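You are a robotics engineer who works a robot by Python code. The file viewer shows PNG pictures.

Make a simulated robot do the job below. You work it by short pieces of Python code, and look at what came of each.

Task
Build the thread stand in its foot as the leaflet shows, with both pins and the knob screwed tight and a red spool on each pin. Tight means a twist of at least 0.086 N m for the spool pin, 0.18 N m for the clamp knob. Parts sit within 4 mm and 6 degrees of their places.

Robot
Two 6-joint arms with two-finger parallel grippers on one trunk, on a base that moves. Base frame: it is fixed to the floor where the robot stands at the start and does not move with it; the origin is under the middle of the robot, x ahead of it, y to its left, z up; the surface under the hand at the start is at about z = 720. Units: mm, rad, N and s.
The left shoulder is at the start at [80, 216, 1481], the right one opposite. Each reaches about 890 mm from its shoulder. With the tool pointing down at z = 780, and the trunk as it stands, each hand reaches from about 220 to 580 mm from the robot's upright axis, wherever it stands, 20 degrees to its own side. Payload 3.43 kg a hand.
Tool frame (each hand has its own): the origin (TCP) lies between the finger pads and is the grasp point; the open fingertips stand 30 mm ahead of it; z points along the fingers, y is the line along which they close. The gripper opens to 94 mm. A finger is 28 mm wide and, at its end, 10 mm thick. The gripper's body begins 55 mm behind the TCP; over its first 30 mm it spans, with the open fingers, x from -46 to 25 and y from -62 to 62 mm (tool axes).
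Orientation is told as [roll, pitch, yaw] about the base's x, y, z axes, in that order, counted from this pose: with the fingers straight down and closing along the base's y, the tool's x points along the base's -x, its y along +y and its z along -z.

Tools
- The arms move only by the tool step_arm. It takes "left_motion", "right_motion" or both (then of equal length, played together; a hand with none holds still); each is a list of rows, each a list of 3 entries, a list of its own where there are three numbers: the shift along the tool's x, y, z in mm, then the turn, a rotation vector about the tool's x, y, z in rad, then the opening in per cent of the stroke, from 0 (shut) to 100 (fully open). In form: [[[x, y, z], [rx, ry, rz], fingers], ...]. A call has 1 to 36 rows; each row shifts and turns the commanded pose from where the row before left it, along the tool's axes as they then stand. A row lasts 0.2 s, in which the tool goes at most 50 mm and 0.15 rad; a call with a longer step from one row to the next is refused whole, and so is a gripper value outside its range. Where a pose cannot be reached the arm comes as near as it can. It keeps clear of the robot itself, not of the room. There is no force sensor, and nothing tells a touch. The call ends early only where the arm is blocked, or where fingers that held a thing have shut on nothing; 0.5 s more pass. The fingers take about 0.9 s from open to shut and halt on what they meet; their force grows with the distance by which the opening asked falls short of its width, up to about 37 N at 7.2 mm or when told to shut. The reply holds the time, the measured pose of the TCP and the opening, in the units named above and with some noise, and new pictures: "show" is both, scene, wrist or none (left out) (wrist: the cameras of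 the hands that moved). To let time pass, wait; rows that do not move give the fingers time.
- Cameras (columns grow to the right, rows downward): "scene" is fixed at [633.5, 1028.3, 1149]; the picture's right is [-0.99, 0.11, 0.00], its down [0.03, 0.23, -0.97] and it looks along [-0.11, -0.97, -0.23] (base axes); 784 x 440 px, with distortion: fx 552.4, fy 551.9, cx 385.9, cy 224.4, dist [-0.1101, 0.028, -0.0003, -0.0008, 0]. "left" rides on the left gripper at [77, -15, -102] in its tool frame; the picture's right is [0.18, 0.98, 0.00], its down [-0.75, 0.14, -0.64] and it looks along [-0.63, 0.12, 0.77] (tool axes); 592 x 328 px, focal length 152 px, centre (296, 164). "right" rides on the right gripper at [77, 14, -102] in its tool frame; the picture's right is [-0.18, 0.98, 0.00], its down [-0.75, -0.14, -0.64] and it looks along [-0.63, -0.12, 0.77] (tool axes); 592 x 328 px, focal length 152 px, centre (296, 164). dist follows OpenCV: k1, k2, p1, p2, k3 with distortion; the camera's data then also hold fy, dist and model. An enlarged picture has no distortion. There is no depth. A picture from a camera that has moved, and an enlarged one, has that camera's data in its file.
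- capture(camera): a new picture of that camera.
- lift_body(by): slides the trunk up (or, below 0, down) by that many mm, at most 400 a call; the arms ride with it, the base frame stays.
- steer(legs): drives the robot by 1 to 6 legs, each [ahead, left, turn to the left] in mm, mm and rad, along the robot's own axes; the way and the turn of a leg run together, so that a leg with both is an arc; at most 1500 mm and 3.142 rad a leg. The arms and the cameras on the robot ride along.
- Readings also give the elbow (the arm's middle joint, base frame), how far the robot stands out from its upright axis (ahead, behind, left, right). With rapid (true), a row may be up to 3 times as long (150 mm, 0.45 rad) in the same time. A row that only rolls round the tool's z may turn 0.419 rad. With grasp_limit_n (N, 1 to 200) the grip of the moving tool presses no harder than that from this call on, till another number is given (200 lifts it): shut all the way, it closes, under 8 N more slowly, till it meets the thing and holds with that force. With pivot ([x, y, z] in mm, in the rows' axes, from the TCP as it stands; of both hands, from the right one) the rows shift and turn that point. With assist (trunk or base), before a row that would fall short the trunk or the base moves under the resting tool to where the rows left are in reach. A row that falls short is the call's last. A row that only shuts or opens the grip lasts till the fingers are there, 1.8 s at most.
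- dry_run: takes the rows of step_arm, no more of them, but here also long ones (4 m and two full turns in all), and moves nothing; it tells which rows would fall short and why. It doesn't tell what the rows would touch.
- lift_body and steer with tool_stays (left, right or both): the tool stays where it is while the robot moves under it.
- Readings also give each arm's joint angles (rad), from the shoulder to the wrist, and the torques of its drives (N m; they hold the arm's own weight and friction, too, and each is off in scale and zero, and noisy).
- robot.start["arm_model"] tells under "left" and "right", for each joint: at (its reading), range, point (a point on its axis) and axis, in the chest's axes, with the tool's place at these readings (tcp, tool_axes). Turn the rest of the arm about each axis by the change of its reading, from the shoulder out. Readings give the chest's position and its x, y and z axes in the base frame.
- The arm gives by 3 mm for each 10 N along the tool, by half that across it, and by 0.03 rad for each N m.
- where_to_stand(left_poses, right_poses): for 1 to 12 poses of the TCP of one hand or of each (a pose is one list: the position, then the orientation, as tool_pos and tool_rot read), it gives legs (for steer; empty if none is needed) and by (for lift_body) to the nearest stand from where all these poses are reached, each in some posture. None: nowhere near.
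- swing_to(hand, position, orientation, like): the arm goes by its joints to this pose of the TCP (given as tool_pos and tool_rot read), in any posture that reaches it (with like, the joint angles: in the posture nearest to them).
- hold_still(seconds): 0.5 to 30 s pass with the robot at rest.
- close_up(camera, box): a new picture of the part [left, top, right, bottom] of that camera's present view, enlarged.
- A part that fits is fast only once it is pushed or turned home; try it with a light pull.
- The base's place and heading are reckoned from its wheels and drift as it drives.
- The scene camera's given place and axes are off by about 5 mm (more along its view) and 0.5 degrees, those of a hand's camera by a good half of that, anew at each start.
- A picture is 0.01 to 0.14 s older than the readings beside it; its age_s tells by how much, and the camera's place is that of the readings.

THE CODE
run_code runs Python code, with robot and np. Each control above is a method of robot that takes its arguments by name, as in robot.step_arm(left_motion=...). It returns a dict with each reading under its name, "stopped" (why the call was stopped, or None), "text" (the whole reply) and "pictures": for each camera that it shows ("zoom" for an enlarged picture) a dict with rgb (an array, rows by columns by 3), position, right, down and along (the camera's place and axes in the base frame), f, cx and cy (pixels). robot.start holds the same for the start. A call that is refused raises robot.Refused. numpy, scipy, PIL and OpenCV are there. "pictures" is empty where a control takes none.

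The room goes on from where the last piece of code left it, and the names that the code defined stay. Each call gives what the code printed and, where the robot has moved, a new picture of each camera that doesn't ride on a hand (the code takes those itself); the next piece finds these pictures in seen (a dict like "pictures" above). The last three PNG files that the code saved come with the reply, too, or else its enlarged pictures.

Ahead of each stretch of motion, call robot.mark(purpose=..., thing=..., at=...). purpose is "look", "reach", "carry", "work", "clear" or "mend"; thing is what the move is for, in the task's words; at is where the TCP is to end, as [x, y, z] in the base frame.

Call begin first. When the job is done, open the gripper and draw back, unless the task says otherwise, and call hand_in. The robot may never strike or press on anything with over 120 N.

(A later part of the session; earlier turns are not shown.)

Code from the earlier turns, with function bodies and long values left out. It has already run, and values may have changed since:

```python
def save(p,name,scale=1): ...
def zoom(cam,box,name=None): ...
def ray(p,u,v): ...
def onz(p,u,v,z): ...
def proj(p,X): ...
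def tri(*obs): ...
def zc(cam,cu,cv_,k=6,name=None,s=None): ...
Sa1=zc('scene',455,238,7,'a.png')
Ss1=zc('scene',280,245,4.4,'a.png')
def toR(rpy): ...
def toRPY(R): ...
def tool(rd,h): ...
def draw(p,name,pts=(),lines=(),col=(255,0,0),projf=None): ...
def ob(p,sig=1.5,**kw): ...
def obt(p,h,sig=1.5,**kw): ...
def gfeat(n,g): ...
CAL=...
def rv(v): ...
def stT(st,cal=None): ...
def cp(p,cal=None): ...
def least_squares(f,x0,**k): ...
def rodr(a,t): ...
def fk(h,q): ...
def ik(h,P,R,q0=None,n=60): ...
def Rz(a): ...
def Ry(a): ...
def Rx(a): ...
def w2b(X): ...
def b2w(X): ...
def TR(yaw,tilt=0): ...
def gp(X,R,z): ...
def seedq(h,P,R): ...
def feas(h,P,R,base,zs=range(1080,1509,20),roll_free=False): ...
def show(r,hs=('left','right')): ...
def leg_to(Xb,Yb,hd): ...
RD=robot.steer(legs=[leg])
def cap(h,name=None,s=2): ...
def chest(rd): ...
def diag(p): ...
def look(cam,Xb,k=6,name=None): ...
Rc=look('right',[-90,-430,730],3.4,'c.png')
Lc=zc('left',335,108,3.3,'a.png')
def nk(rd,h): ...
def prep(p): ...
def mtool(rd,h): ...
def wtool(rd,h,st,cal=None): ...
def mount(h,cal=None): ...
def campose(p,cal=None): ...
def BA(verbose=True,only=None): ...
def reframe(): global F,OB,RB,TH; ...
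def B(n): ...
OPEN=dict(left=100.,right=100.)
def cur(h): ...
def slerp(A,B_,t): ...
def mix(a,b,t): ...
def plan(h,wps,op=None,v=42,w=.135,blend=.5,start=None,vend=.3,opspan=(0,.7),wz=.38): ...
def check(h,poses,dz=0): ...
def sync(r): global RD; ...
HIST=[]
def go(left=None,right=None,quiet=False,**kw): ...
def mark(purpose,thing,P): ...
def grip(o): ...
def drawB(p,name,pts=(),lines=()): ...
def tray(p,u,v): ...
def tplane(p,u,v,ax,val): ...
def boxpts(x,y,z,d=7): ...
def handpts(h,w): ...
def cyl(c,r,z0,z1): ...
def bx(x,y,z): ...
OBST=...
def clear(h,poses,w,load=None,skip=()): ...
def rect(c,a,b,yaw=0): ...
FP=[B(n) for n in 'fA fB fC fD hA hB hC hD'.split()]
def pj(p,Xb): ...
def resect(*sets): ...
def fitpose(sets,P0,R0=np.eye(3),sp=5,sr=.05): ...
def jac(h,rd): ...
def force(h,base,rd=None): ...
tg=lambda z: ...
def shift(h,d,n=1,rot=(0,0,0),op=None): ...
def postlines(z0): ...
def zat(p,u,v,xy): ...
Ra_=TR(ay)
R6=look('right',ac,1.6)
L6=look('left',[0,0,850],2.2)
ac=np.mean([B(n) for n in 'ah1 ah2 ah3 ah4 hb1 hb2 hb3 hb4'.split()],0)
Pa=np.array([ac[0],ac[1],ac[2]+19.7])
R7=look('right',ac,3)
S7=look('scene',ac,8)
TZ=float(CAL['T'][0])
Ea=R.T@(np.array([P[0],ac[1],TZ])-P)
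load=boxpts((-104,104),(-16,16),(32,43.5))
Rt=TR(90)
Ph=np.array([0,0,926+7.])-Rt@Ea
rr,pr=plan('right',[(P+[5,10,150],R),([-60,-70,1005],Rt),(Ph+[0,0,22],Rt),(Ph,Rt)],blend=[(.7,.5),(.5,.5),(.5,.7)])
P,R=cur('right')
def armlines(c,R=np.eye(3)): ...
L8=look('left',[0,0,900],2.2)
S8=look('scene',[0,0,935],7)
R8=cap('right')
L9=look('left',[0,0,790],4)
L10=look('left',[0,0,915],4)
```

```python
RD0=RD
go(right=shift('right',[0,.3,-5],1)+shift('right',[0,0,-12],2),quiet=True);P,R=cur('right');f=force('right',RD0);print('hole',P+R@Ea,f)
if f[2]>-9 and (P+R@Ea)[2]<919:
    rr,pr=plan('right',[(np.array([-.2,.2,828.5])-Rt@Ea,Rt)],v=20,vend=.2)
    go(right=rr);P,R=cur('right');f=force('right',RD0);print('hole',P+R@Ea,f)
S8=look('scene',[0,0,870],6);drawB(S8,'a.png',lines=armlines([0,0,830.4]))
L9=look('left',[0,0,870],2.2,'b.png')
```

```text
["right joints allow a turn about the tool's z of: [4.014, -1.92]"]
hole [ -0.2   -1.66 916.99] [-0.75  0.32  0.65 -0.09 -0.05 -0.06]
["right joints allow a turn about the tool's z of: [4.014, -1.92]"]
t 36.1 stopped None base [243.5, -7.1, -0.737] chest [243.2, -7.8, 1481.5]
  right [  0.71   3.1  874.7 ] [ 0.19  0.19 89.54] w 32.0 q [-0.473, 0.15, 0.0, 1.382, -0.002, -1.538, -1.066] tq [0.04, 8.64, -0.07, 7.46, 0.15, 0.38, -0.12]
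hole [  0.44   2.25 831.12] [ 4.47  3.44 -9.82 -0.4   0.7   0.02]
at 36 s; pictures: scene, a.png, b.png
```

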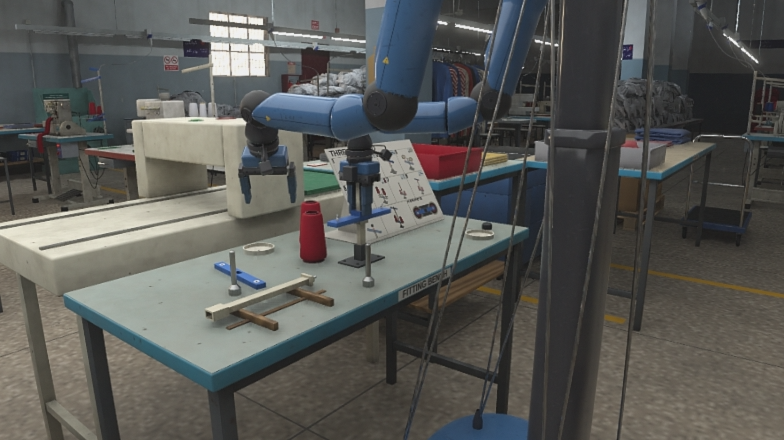

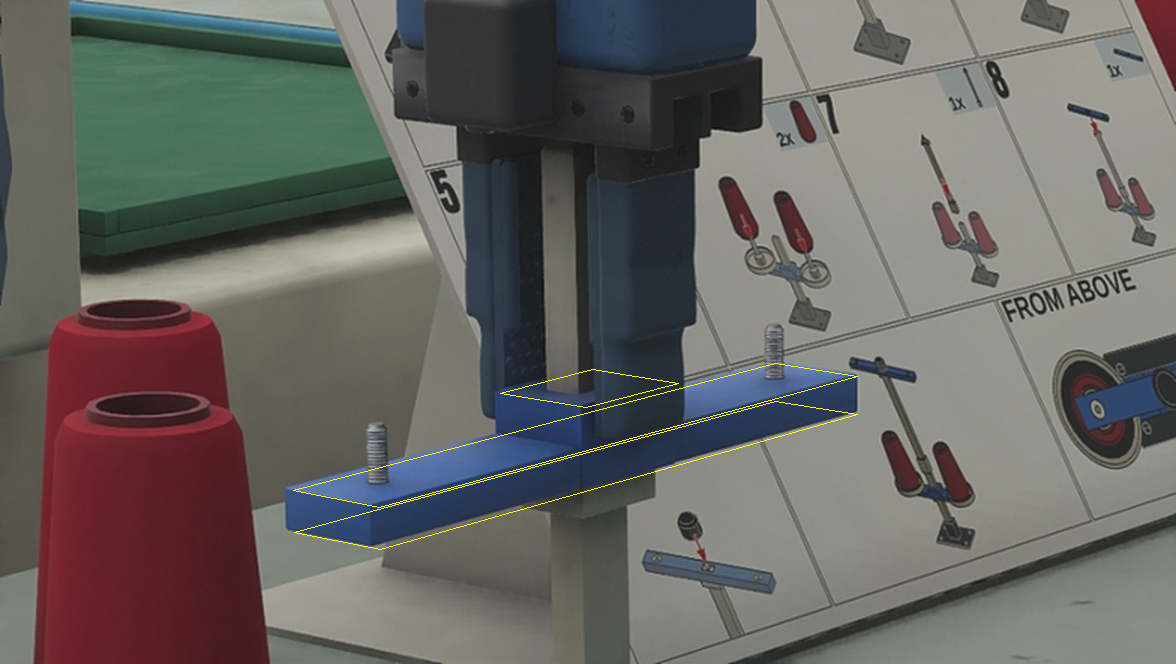

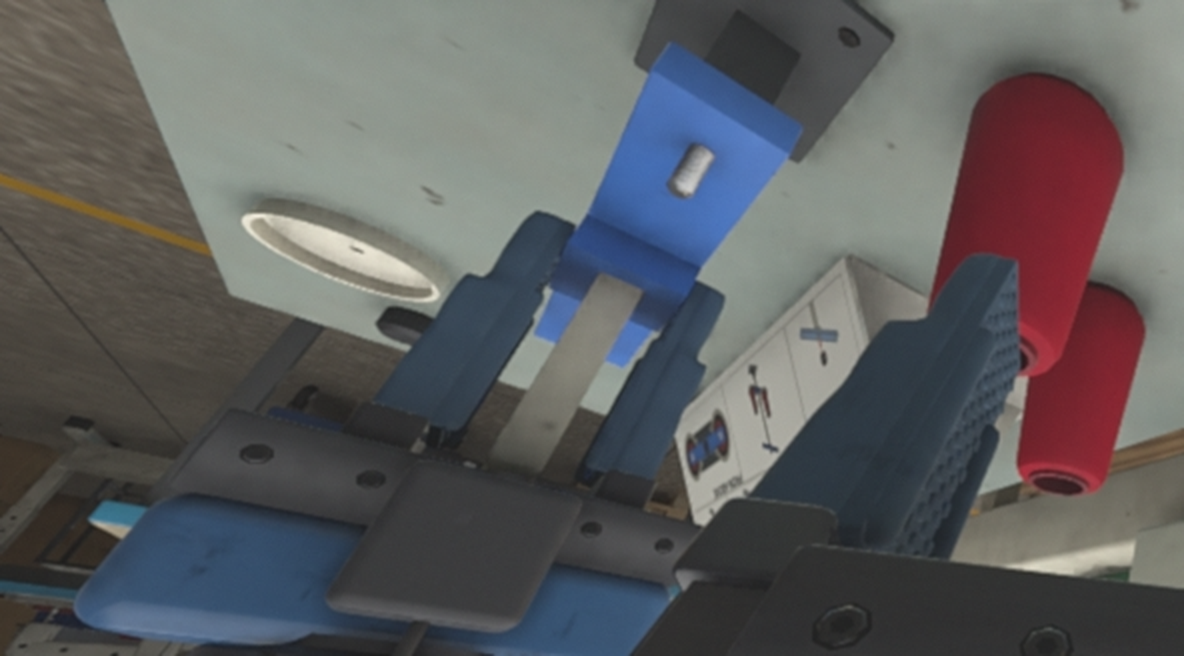

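```python
def onzB(p,u,v,z): return w2b(onz(cp(p),u,v,z))
def circ(P):
    P=np.array(P)[:,:2];s=np.linalg.lstsq(np.c_[2*P,np.ones(len(P))],(P**2).sum(1),rcond=None)[0];return s[:2],np.sqrt(s[2]+s[0]**2+s[1]**2)
for z in(732,733,734):
    print(z,circ([onzB(Rc,u,v,z) for u,v in((665,26),(531,187),(809,190),(674,350))]),circ([onzB(Sa1,u,v,z) for u,v in((691,276),(995,280),(843,241),(843,317))]),circ([onzB(Lc,u,v,z) for u,v in((371,556),(549,544),(466,475),(455,627))]))
print(B('dA'),B('dB'),'hole',circ([onzB(Rc,u,v,723.3) for u,v in((671,183),(660,196),(682,196),(671,209))]))
print('knob',B('kn'),circ([onzB(Rc,u,v,736) for u,v in((341,348),(398,407),(438,360),(385,303))]))
OBST['arm']=bx((-16,16),(-105,105),(830,842));OBST['hub']=bx((-16,16),(-20,20),(830,854.3));OBST['studL']=cyl([0,85],3,840,858);OBST['studR']=cyl([0,-85],3,840,858)
OBST['guide']=bx((42,253),(248,306),(TZ,732));OBST['knob']=cyl(B('kn'),16,TZ,742)
RdA=TR(-22,25);PdA=np.array([*B('dA')[:2],TZ+5.6])-RdA@np.array([-5,0,29.7]);RdB=TR(60);PdB=np.array([*B('dB')[:2],TZ+2.5+29.7]);print(PdA,PdB)
DZ=200;P,R=cur('right');OPEN['right']=62.
rr,pr=plan('right',[(P+[0,-90,70],R),(PdB+[0,0,25+DZ],RdB)],op=100,opspan=(.3,.9));check('right',pr);clear('right',pr,58)
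rl,pl=plan('left',[(PdA+[0,0,25+DZ],RdA)],v=25,w=.07);check('left',pl);clear('left',pl,94)
check('left',[(PdA,RdA)],-DZ);clear('left',[(PdA+[0,0,z],RdA) for z in range(200,-1,-20)],94);clear('right',[(PdB+[0,0,z],RdB) for z in range(200,-1,-20)],94)
print(robot.dry_run(left_motion=rl)['text'],robot.dry_run(right_motion=rr)['text'])
print('machine',w2b(tri((cp(Ss1),348,160),(cp(R8),238,305))[0]))
```

```text
732 (array([-125.25, -399.52]), np.float64(43.14371377735369)) (array([-124.5 , -402.04]), np.float64(43.943952642101216)) (array([283.59, 104.85]), np.float64(43.12528858225078))
733 (array([-125.38, -399.45]), np.float64(43.028878942880226)) (array([-126.34, -398.56]), np.float64(43.83784130575325)) (array([283.01, 104.58]), np.float64(43.02285806603042))
734 (array([-125.51, -399.38]), np.float64(42.91404410840367)) (array([-128.18, -395.08]), np.float64(43.7317299694022)) (array([282.43, 104.31]), np.float64(42.92042754981168))
[283.22 104.5  723.25] [-125.62 -399.62  723.23] hole (array([-125.6 , -399.64]), np.float64(3.5226234073764857))
knob [ -97.61 -500.94  740.79] (array([ -97.35, -501.13]), np.float64(16.2115319836426))
[267.38 110.9  750.65] [-125.62 -399.62  752.45]
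right 13 rows; margins [1.11 0.99 0.54 2.86 0.12 1.22] err 0.0 q end [ 0.76 -0.11  2.   -0.   -1.89 -1.78]
clearance {'spA': (52.2, 0), 'post': (6.5, 0), 'collar': (23.6, 0), 'arm': (13.7, 0), 'hub': (12.3, 0), 'studR': (40.3, 2)}
left 11 rows; margins [1.67 1.28 0.84 2.5  0.6  2.01] err 0.2 q end [-0.2   0.64  0.88  0.1  -1.1  -0.24]
clearance {}
left 0 rows; margins [1.67 1.49 0.71 2.76 1.01 2.75] err 0.0 q end [-0.2   0.67  0.75  0.11 -0.99 -0.25]
clearance {'table': (-2.7, 9), 'spA': (29.1, 8), 'spB': (52.8, 6)}
clearance {'table': (2.2, 9), 'knob': (44.6, 9)}
every row is in reach every row is in reach
machine [423.33  48.44 784.6 ]
at 36 s; pictures: scene
```

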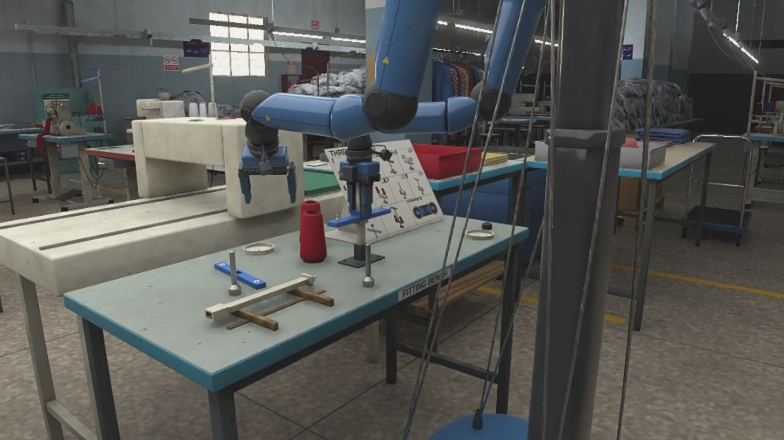

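```python
RdA=TR(-26,25);PdA=np.array([*B('dA')[:2],TZ+5.6])-RdA@np.array([5,0,29.7])
rl,pl=plan('left',[(PdA+[0,0,25+DZ],RdA)],v=22,w=.07);clear('left',[(PdA+[0,0,z],RdA) for z in range(200,-1,-20)],94)
mark('clear','spool arm',cur('right')[0]+[0,-60,50])
go(right=shift('right',[0,-1.5,2],1,op=0)+grip(62),quiet=True)
P,R=cur('right');rr,pr=plan('right',[(P+[0,-90,70],R),(PdB+[0,0,25+DZ],RdB)],op=100,opspan=(.3,.9))
mark('reach','the two dishes',PdA)
go(left=rl,right=rr)
def lift(by):
    r=robot.lift_body(by=by);sync(r);HIST.append(r);show(r)
lift(-DZ)
def ring(c,r,R=np.eye(3)): return [np.array(c)+R@np.array([r*np.cos(t),r*np.sin(t),0]) for t in np.linspace(0,2*np.pi,49)]
def dishlines(c,R=np.eye(3)): return [ring(np.array(c)+R@np.array([0,0,z]),r,R) for z,r in((12.7,43),(3,3.5))]
L11=look('left',B('dA'),2.2);drawB(L11,'a.png',[B('T6'),B('T7')],dishlines([*B('dA')[:2],TZ]))
R11=look('right',B('dB'),2.2);drawB(R11,'b.png',[B('kn')],dishlines([*B('dB')[:2],TZ]))
S11=look('scene',[0,0,850],7);drawB(S11,'c.png',[[0,85,858.2],[0,-85,858.2]],lines=armlines([0,0,830.4]))
```

```text
clearance {'table': (1.5, 9), 'spA': (39.5, 9), 'spB': (54.0, 7)}
["right joints allow a turn about the tool's z of: [4.014, -1.92]"]
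["left joints allow a turn about the tool's z of: [2.618, -3.316]", "right joints allow a turn about the tool's z of: [4.712, -1.222]"]
t 40.2 stopped None base [243.5, -7.1, -0.737] chest [243.9, -7.4, 1480.6]
  left [276.36 107.51 978.06] [ -0.05 -24.59 -26.07] w 93.8 q [-0.192, 0.695, 0.0, 0.798, 0.134, -1.084, -0.328] tq [-0.18, 18.44, -0.23, 7.24, 0.07, 0.4, -0.12]
  right [-125.44 -400.82  981.19] [-0.08 -0.18 60.43] w 93.9 q [0.764, -0.101, 0.0, 2.007, 0.003, -1.906, -1.792] tq [-0.53, 5.41, 0.1, 9.45, -0.05, 0.08, -0.05]
t 43.0 stopped None base [243.5, -7.1, -0.737] chest [244.0, -8.0, 1280.5]
  left [277.16 106.78 777.55] [ -0.09 -24.57 -26.1 ] w 93.8 q [-0.192, 0.696, 0.0, 0.796, 0.134, -1.082, -0.328] tq [-0.62, 19.23, -0.49, 7.54, 0.05, 0.53, -0.13]
  right [-124.3  -401.31  782.18] [-0.16 -0.07 60.44] w 93.9 q [0.761, -0.099, 0.0, 2.007, 0.002, -1.906, -1.791] tq [-0.09, 5.24, -0.02, 9.27, -0.01, 0.11, -0.03]
at 43 s; pictures: scene, a.png, b.png, c.png
```

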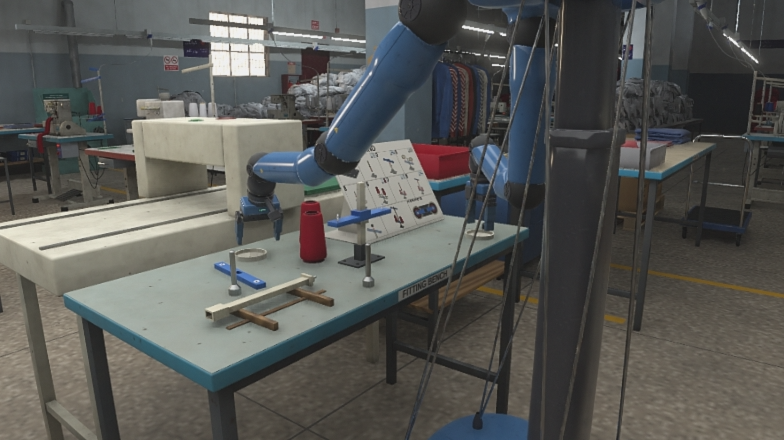

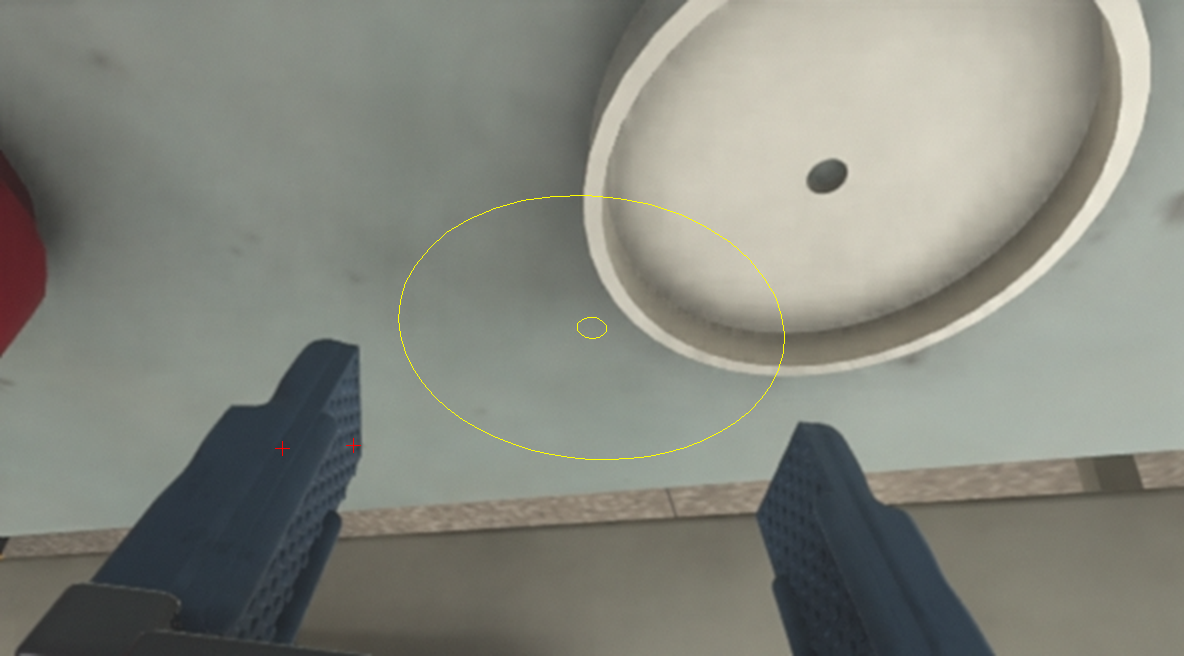

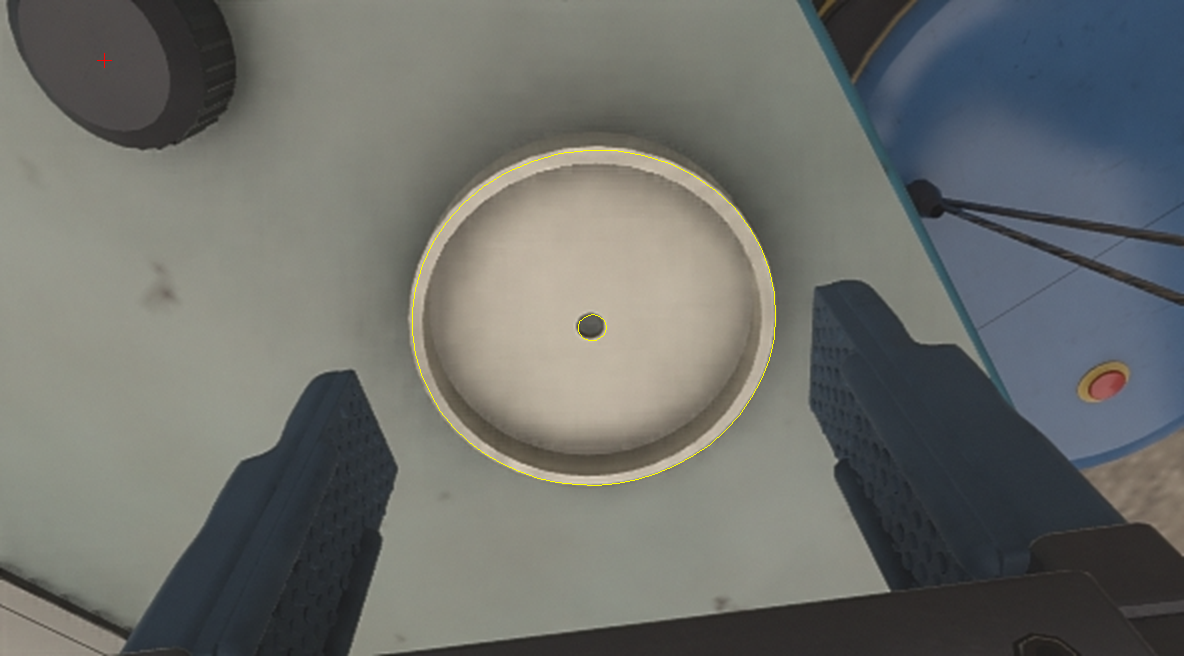

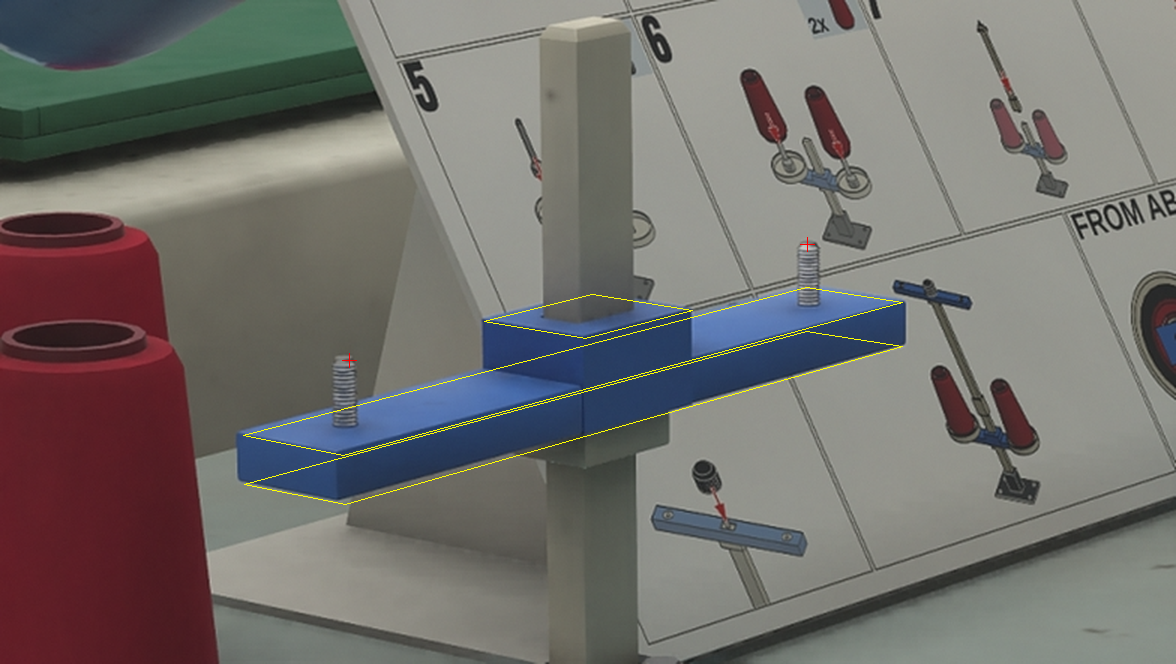

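```python
dA2=onzB(L11,827,176,TZ+3);print(dA2,dA2-B('dA'))
L12=look('left',dA2,1.5);drawB(L12,'a.png',[B(n) for n in('g3','g4','gE2')],dishlines([*dA2[:2],TZ]))
S12=zc('scene',280,255,4);drawB(S12,'b.png',[B(n) for n in 'g1 g2 g3 g4 gE1 gE2 pinA pinB spA spB uc1 uc2'.split()],dishlines([*dA2[:2],TZ]))
print(HIST[-1]['text'])
```

```text
[254.68 155.83 723.25] [-28.55  51.33   0.  ]
time_s: 43.0
left_tool_pos: [819.0, -446.4, 778.0]
left_tool_rot: [-0.002, -0.429, -1.223]
left_gripper_width: 93.8
left_joint angles: [-0.192, 0.696, 0.0, 0.796, 0.134, -1.082, -0.328]
left_joint torques: [-0.62, 19.23, -0.49, 7.54, 0.05, 0.53, -0.13]
left_elbow: [605.5, -114.3, 1024.7]
right_tool_pos: [177.3, -533.6, 782.3]
right_tool_rot: [-0.003, 0.0, 0.287]
right_gripper_width: 93.9
right_joint angles: [0.761, -0.099, 0.0, 2.007, 0.002, -1.906, -1.791]
right_joint torques: [-0.09, 5.24, -0.02, 9.27, -0.01, 0.11, -0.03]
right_elbow: [160.4, -224.1, 917.2]
trunk travel left (down, up): [-613.0, 227.0]
robot x, y, heading: [243.5, -7.1, -0.737]
stands out: [768.0, 363.0, 347.0, 516.0]
chest position: [244.0, -8.0, 1280.5]
chest axes: [[0.7361, -0.6769, -0.0001], [0.6769, 0.7361, 0.0001], [0.0, -0.0001, 1.0]]
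at 43 s; pictures: a.png, b.png
```

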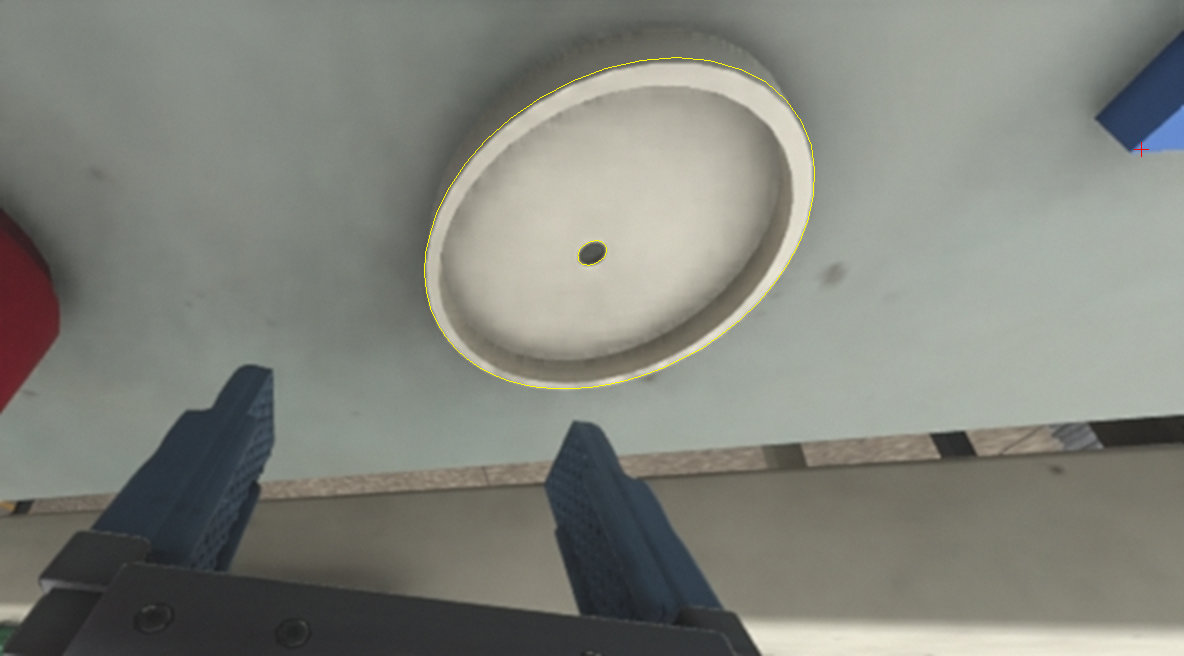

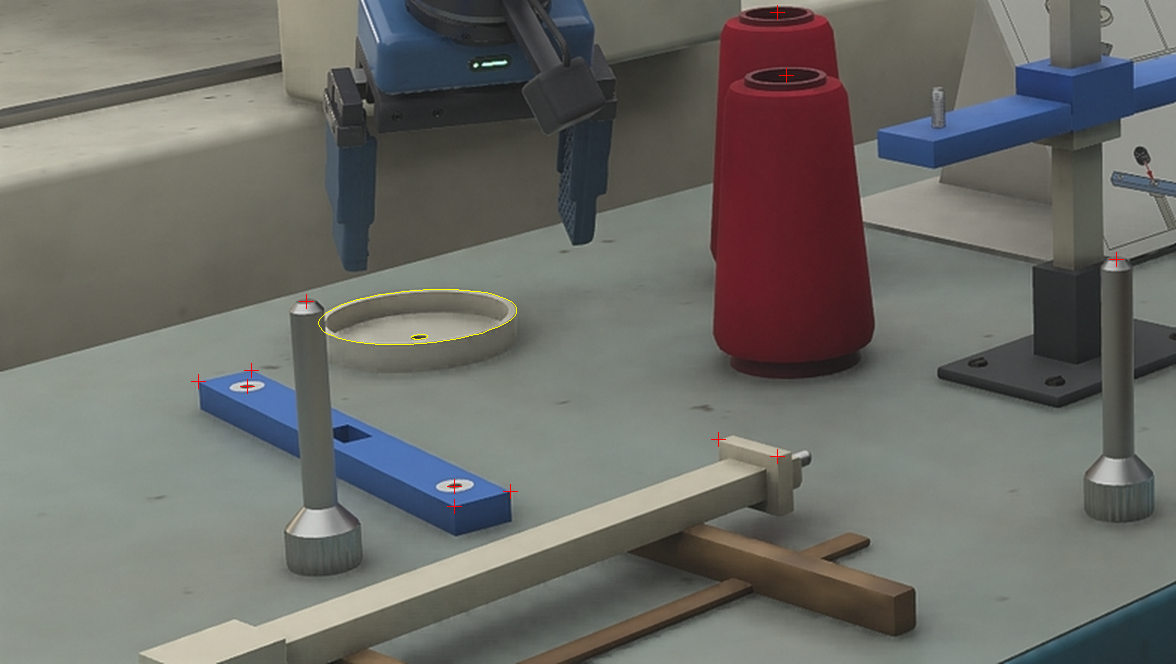

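```python
dB2=onzB(R11,590,325,TZ+3);print(dB2,w2b(tri((cp(L12),592,253),(cp(S12),419,337))[0]))
PdA=np.array([*dA2[:2],TZ+5.8])-RdA@np.array([5,0,29.7]);PdB=np.array([*dB2[:2],TZ+2.8+29.7])
rl,pl=plan('left',[(PdA+[0,0,27],RdA),(PdA,RdA)],v=22,blend=[(.5,.4)],vend=.25);check('left',pl);clear('left',pl,94)
rr,pr=plan('right',[(PdB+[0,0,14],RdB),(PdB,RdB)],v=10);check('right',pr)
mark('reach','the two dishes',PdA)
go(left=rl,right=rr)
L13=look('left',dA2,2);drawB(L13,'a.png',[],dishlines([*dA2[:2],TZ]))
R13=look('right',dB2,2);drawB(R13,'b.png',[],dishlines([*dB2[:2],TZ]))
S13=look('scene',dA2,10,'c.png')
```

```text
[-125.69 -400.62  723.25] [254.88 155.92 723.11]
left 6 rows; margins [1.68 1.46 0.75 2.69 0.82 2.59] err 0.2 q end [-0.1   0.55  0.97  0.17 -1.12 -0.42]
clearance {'table': (1.7, 5), 'spA': (41.1, 0), 'spB': (55.0, 0), 'guide': (32.0, 5)}
right 5 rows; margins [1.1  1.04 0.56 2.86 0.1  1.21] err 0.1 q end [ 0.76 -0.12  1.93  0.   -1.82 -1.79]
["left joints allow a turn about the tool's z of: [2.443, -3.316]", "right joints allow a turn about the tool's z of: [4.712, -1.222]"]
t 44.7 stopped None base [243.5, -7.1, -0.737] chest [244.2, -8.0, 1280.5]
  left [246.1  160.58 753.64] [  0.17 -25.12 -26.16] w 93.8 q [-0.105, 0.546, 0.0, 0.981, 0.171, -1.121, -0.419] tq [-0.76, 17.7, -0.82, 7.59, -0.06, 0.63, -0.13]
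  right [-126.35 -399.05  750.76] [ 0.22  0.45 59.92] w 93.9 q [0.756, -0.12, 0.0, 1.929, -0.009, -1.812, -1.778] tq [0.1, 5.71, 0.13, 9.74, 0.01, 0.03, -0.05]
at 45 s; pictures: scene, a.png, b.png, c.png
```

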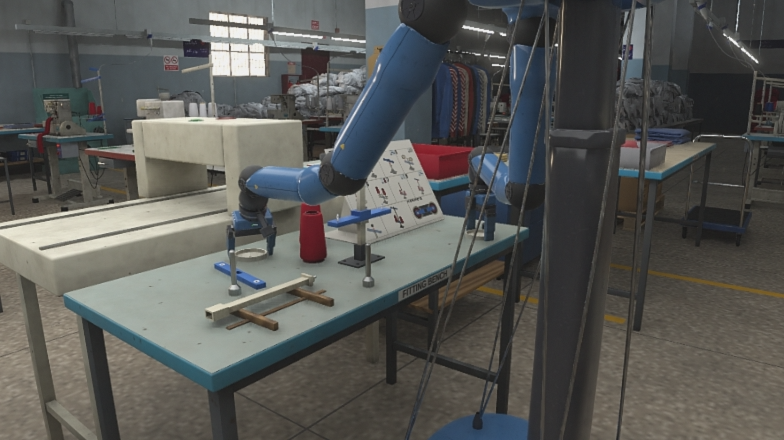

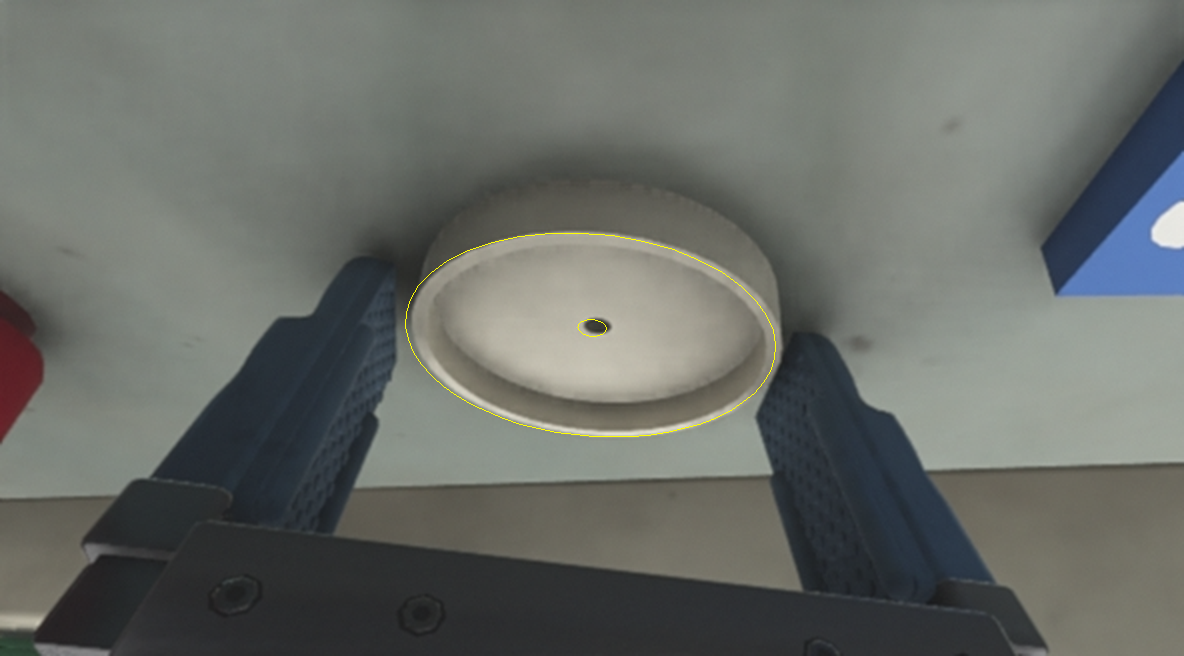

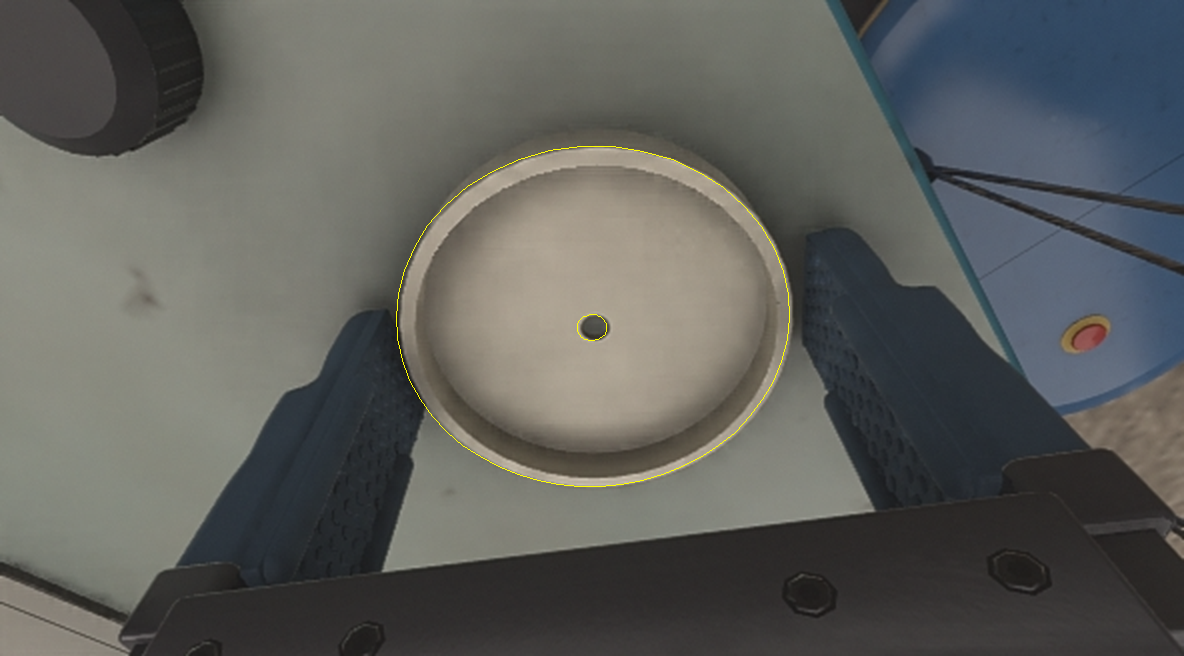

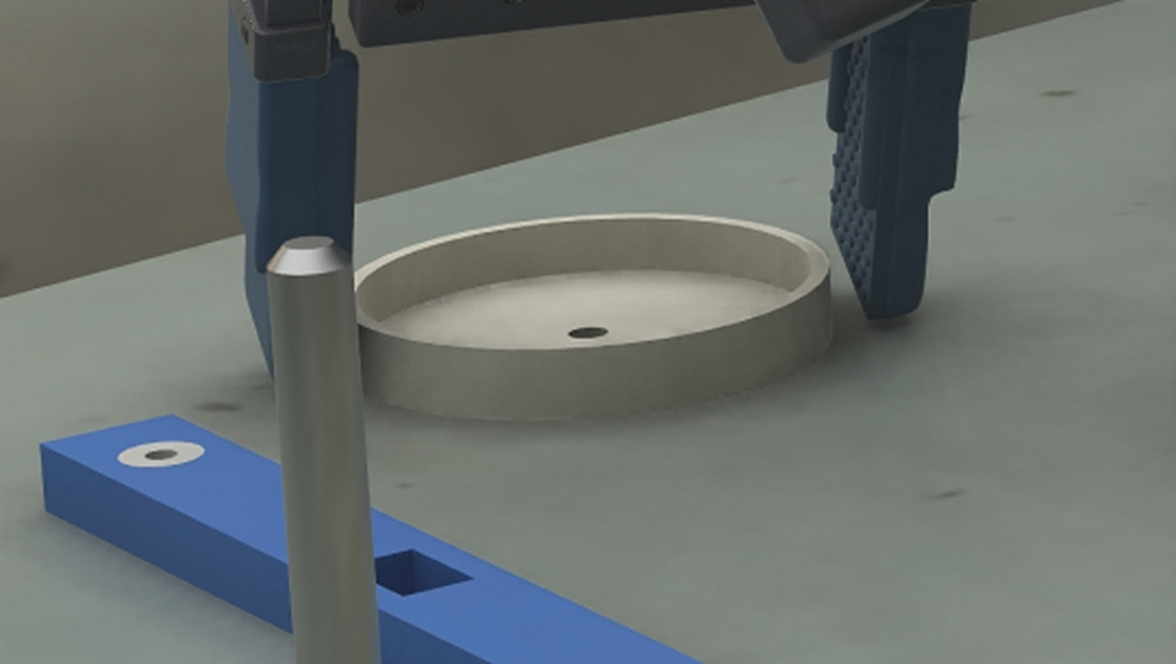

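```python
go(left=grip(0),right=grip(0),grasp_limit_n=22)
ED={};RDh={}
for h,c in(('left',dA2),('right',dB2)):
    P,R=cur(h);e=R.T@(np.array([*c[:2],TZ])-P);e[1]=0;ED[h]=e;RDh[h]=R.T
print(ED)
if min(RD['left_gripper_width'],RD['right_gripper_width'])>80:
    mark('carry','the two dishes',[0,85,875])
    lift(215)
def held(h):
    P,R=cur(h);return P+R@ED[h],R@RDh[h]
for h,n in(('left','a.png'),('right','b.png')):
    c,Q=held(h);p=look(h,c,2.6);drawB(p,n,[],dishlines(c,Q));globals()['D_'+h]=p
c,Q=held('left');S14=look('scene',c,10);drawB(S14,'c.png',[],dishlines(c,Q))
```

```text
["left joints allow a turn about the tool's z of: [2.443, -3.316]", "right joints allow a turn about the tool's z of: [4.712, -1.222]"]
t 45.8 stopped None base [243.5, -7.1, -0.737] chest [244.1, -8.0, 1280.5]
  left [246.71 160.47 755.13] [  0.23 -25.1  -26.18] w 84.9 q [-0.105, 0.546, 0.0, 0.983, 0.169, -1.122, -0.419] tq [-0.48, 17.2, -0.95, 7.49, 0.05, 0.42, -0.13]
  right [-126.16 -399.1   750.57] [ 0.21  0.45 59.92] w 84.6 q [0.756, -0.119, 0.0, 1.929, -0.009, -1.812, -1.778] tq [-0.05, 5.63, 0.02, 9.52, 0.04, 0.08, -0.09]
{'left': array([ 6.47,  0.  , 35.49]), 'right': array([ 0.84,  0.  , 30.32])}
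t 49.0 stopped None base [243.5, -7.1, -0.737] chest [243.5, -7.4, 1496.7]
  left [246.49 159.5  968.66] [  0.14 -25.15 -26.19] w 84.9 q [-0.105, 0.546, 0.0, 0.983, 0.171, -1.121, -0.419] tq [-0.09, 17.12, -0.85, 7.64, 0.06, 0.34, 0.0]
  right [-125.82 -399.19  964.64] [ 0.17  0.42 59.92] w 84.6 q [0.756, -0.119, 0.0, 1.929, -0.009, -1.81, -1.778] tq [-0.12, 5.6, 0.1, 10.09, 0.0, 0.02, -0.06]
at 49 s; pictures: scene, a.png, b.png, c.png
```

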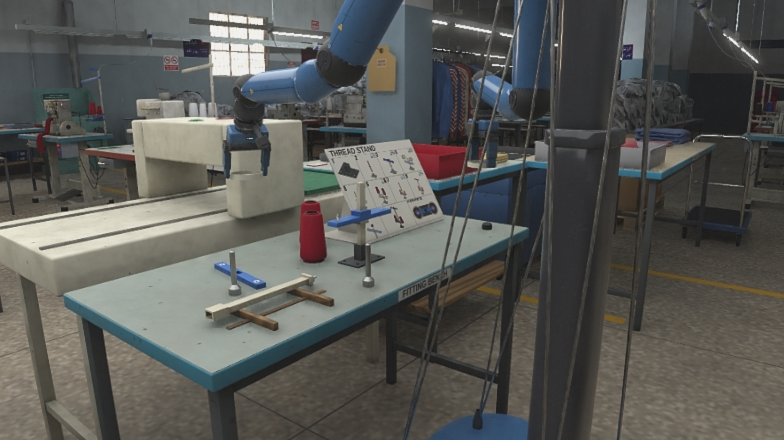

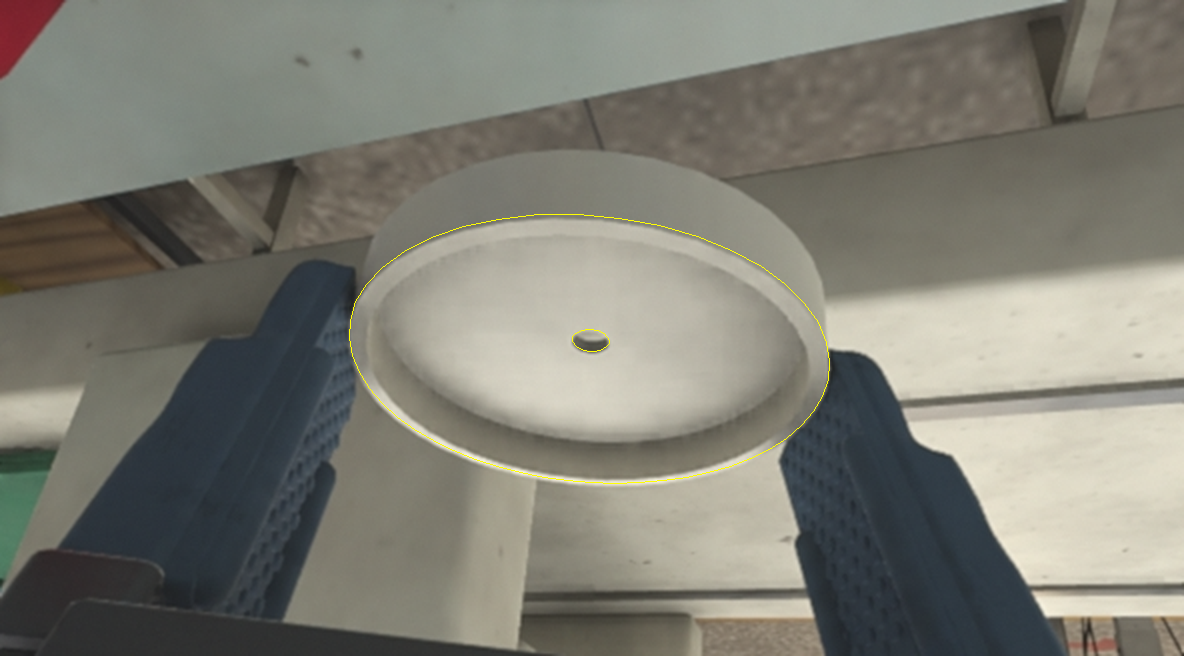

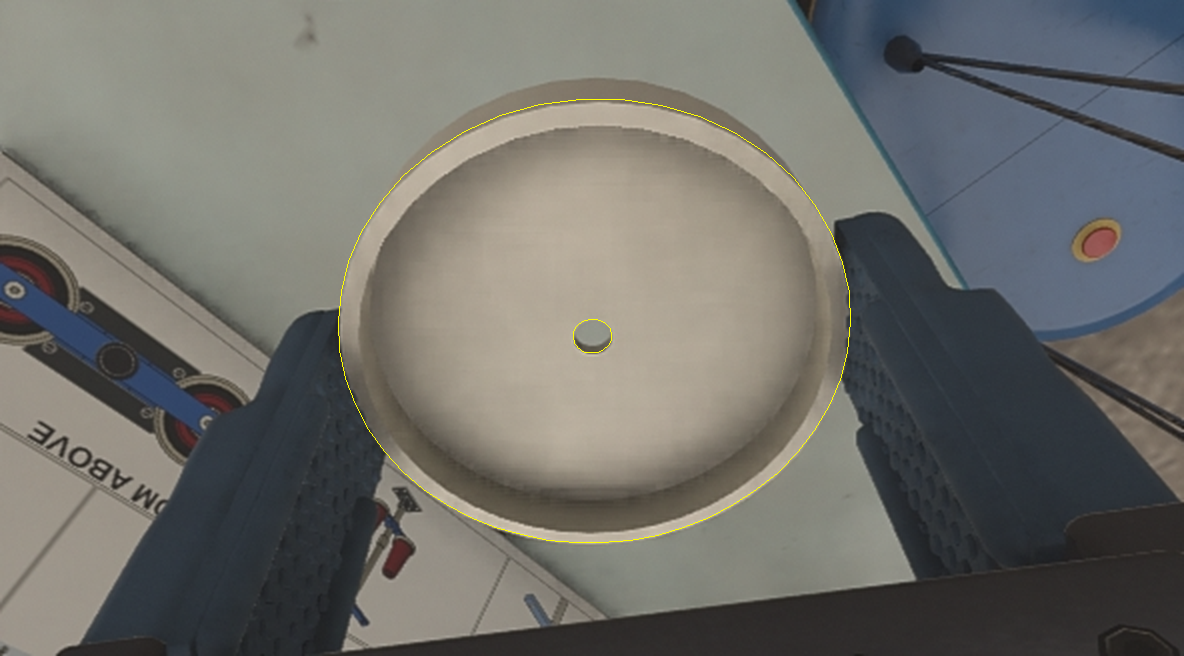

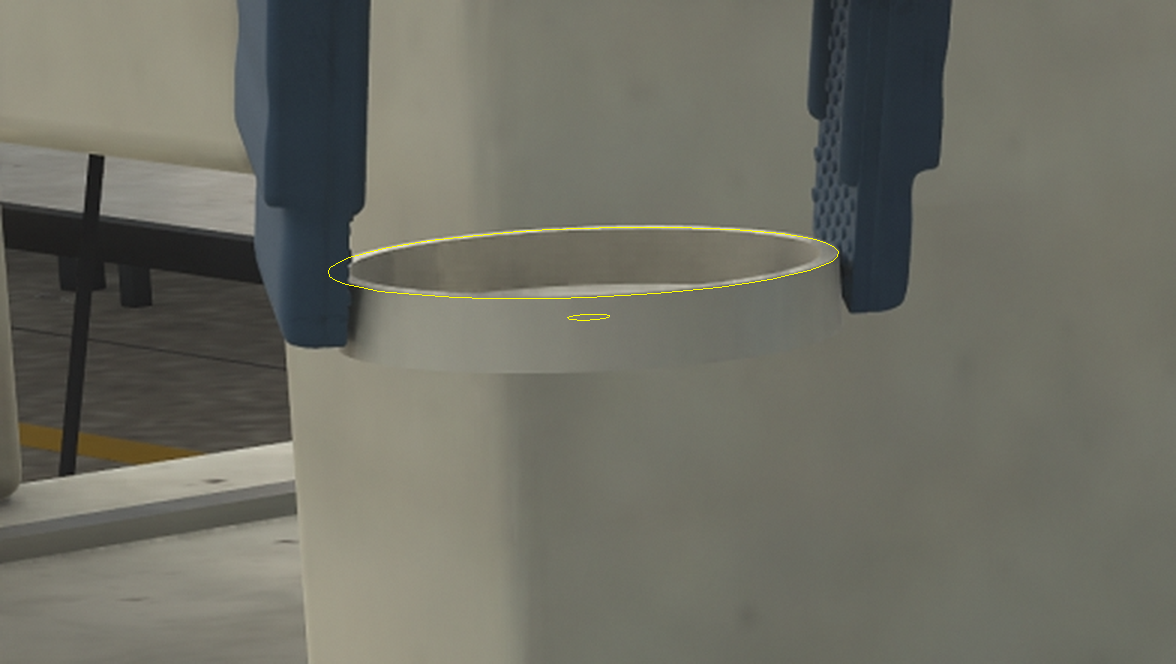

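```python
Rl=TR(-40,25);Rr=TR(50)
Pl=np.array([1,85.5,898])-Rl@ED['left'];Pr=np.array([-.3,-84.6,862.5])-Rr@ED['right']
def dload(h): return np.array([x+[0,0,z] for x in ring([0,0,0],43) for z in(0,12)])@RDh[h].T+ED[h]
rl,pl=plan('left',[(Pl+[25,5,30],Rl),(Pl,Rl)],v=36);check('left',pl);clear('left',pl,86,dload('left'))
rr,pr=plan('right',[(Pr+[0,0,50],Rr),(Pr,Rr)],blend=[(.5,.7)]);check('right',pr);clear('right',pr,86,dload('right'))
go(left=rl,right=rr)
STL=np.array([1,85.5,858.3]);STR=np.array([-.3,-84.6,858.3])
cl,Ql=held('left');cr,Qr=held('right');print(cl,cr)
L15=look('left',[0,50,865],1.9);drawB(L15,'a.png',FP+[STL,STR],dishlines(cr,Qr))
R15=look('right',cr,5);drawB(R15,'b.png',[STR],dishlines(cr,Qr)+[ring(STR,2)])
S15=look('scene',[0,0,870],6.5);drawB(S15,'c.png',[STL,STR],dishlines(cr,Qr)+dishlines(cl,Ql))
```

```text
left 10 rows; margins [1.54 1.02 0.78 2.68 0.68 2.56] err 0.1 q end [-0.33 -0.13  1.77  0.17 -1.24 -0.41]
clearance {'spA': (55.8, 9), 'post': (27.0, 8), 'arm': (56.0, 9), 'hub': (49.2, 9), 'studL': (55.9, 9)}
right 11 rows; margins [1.11 0.98 0.61 2.85 0.2  1.23] err 0.0 q end [-0.27  0.05  1.51  0.   -1.56 -0.58]
clearance {'post': (31.6, 9), 'collar': (40.7, 10), 'arm': (20.5, 10), 'hub': (23.2, 10), 'studR': (39.8, 10)}
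["left joints allow a turn about the tool's z of: [2.618, -3.316]", "right joints allow a turn about the tool's z of: [3.491, -2.269]"]
t 51.7 stopped None base [243.5, -7.1, -0.737] chest [243.3, -7.1, 1496.7]
  left [ -7.46  90.97 933.95] [  0.19 -24.99 -39.64] w 84.9 q [-0.34, -0.136, 0.0, 1.785, 0.161, -1.243, -0.398] tq [0.1, 7.37, -0.32, 7.6, 0.09, 0.39, -0.18]
  right [  0.2  -84.4  893.77] [-0.08  0.   49.99] w 84.6 q [-0.269, 0.049, 0.0, 1.524, -0.002, -1.571, -0.579] tq [0.48, 8.02, 0.08, 10.0, 0.03, -0.03, -0.08]
[ -0.35  85.23 899.05] [ -0.31 -85.07 863.45]
at 52 s; pictures: scene, a.png, b.png, c.png
```

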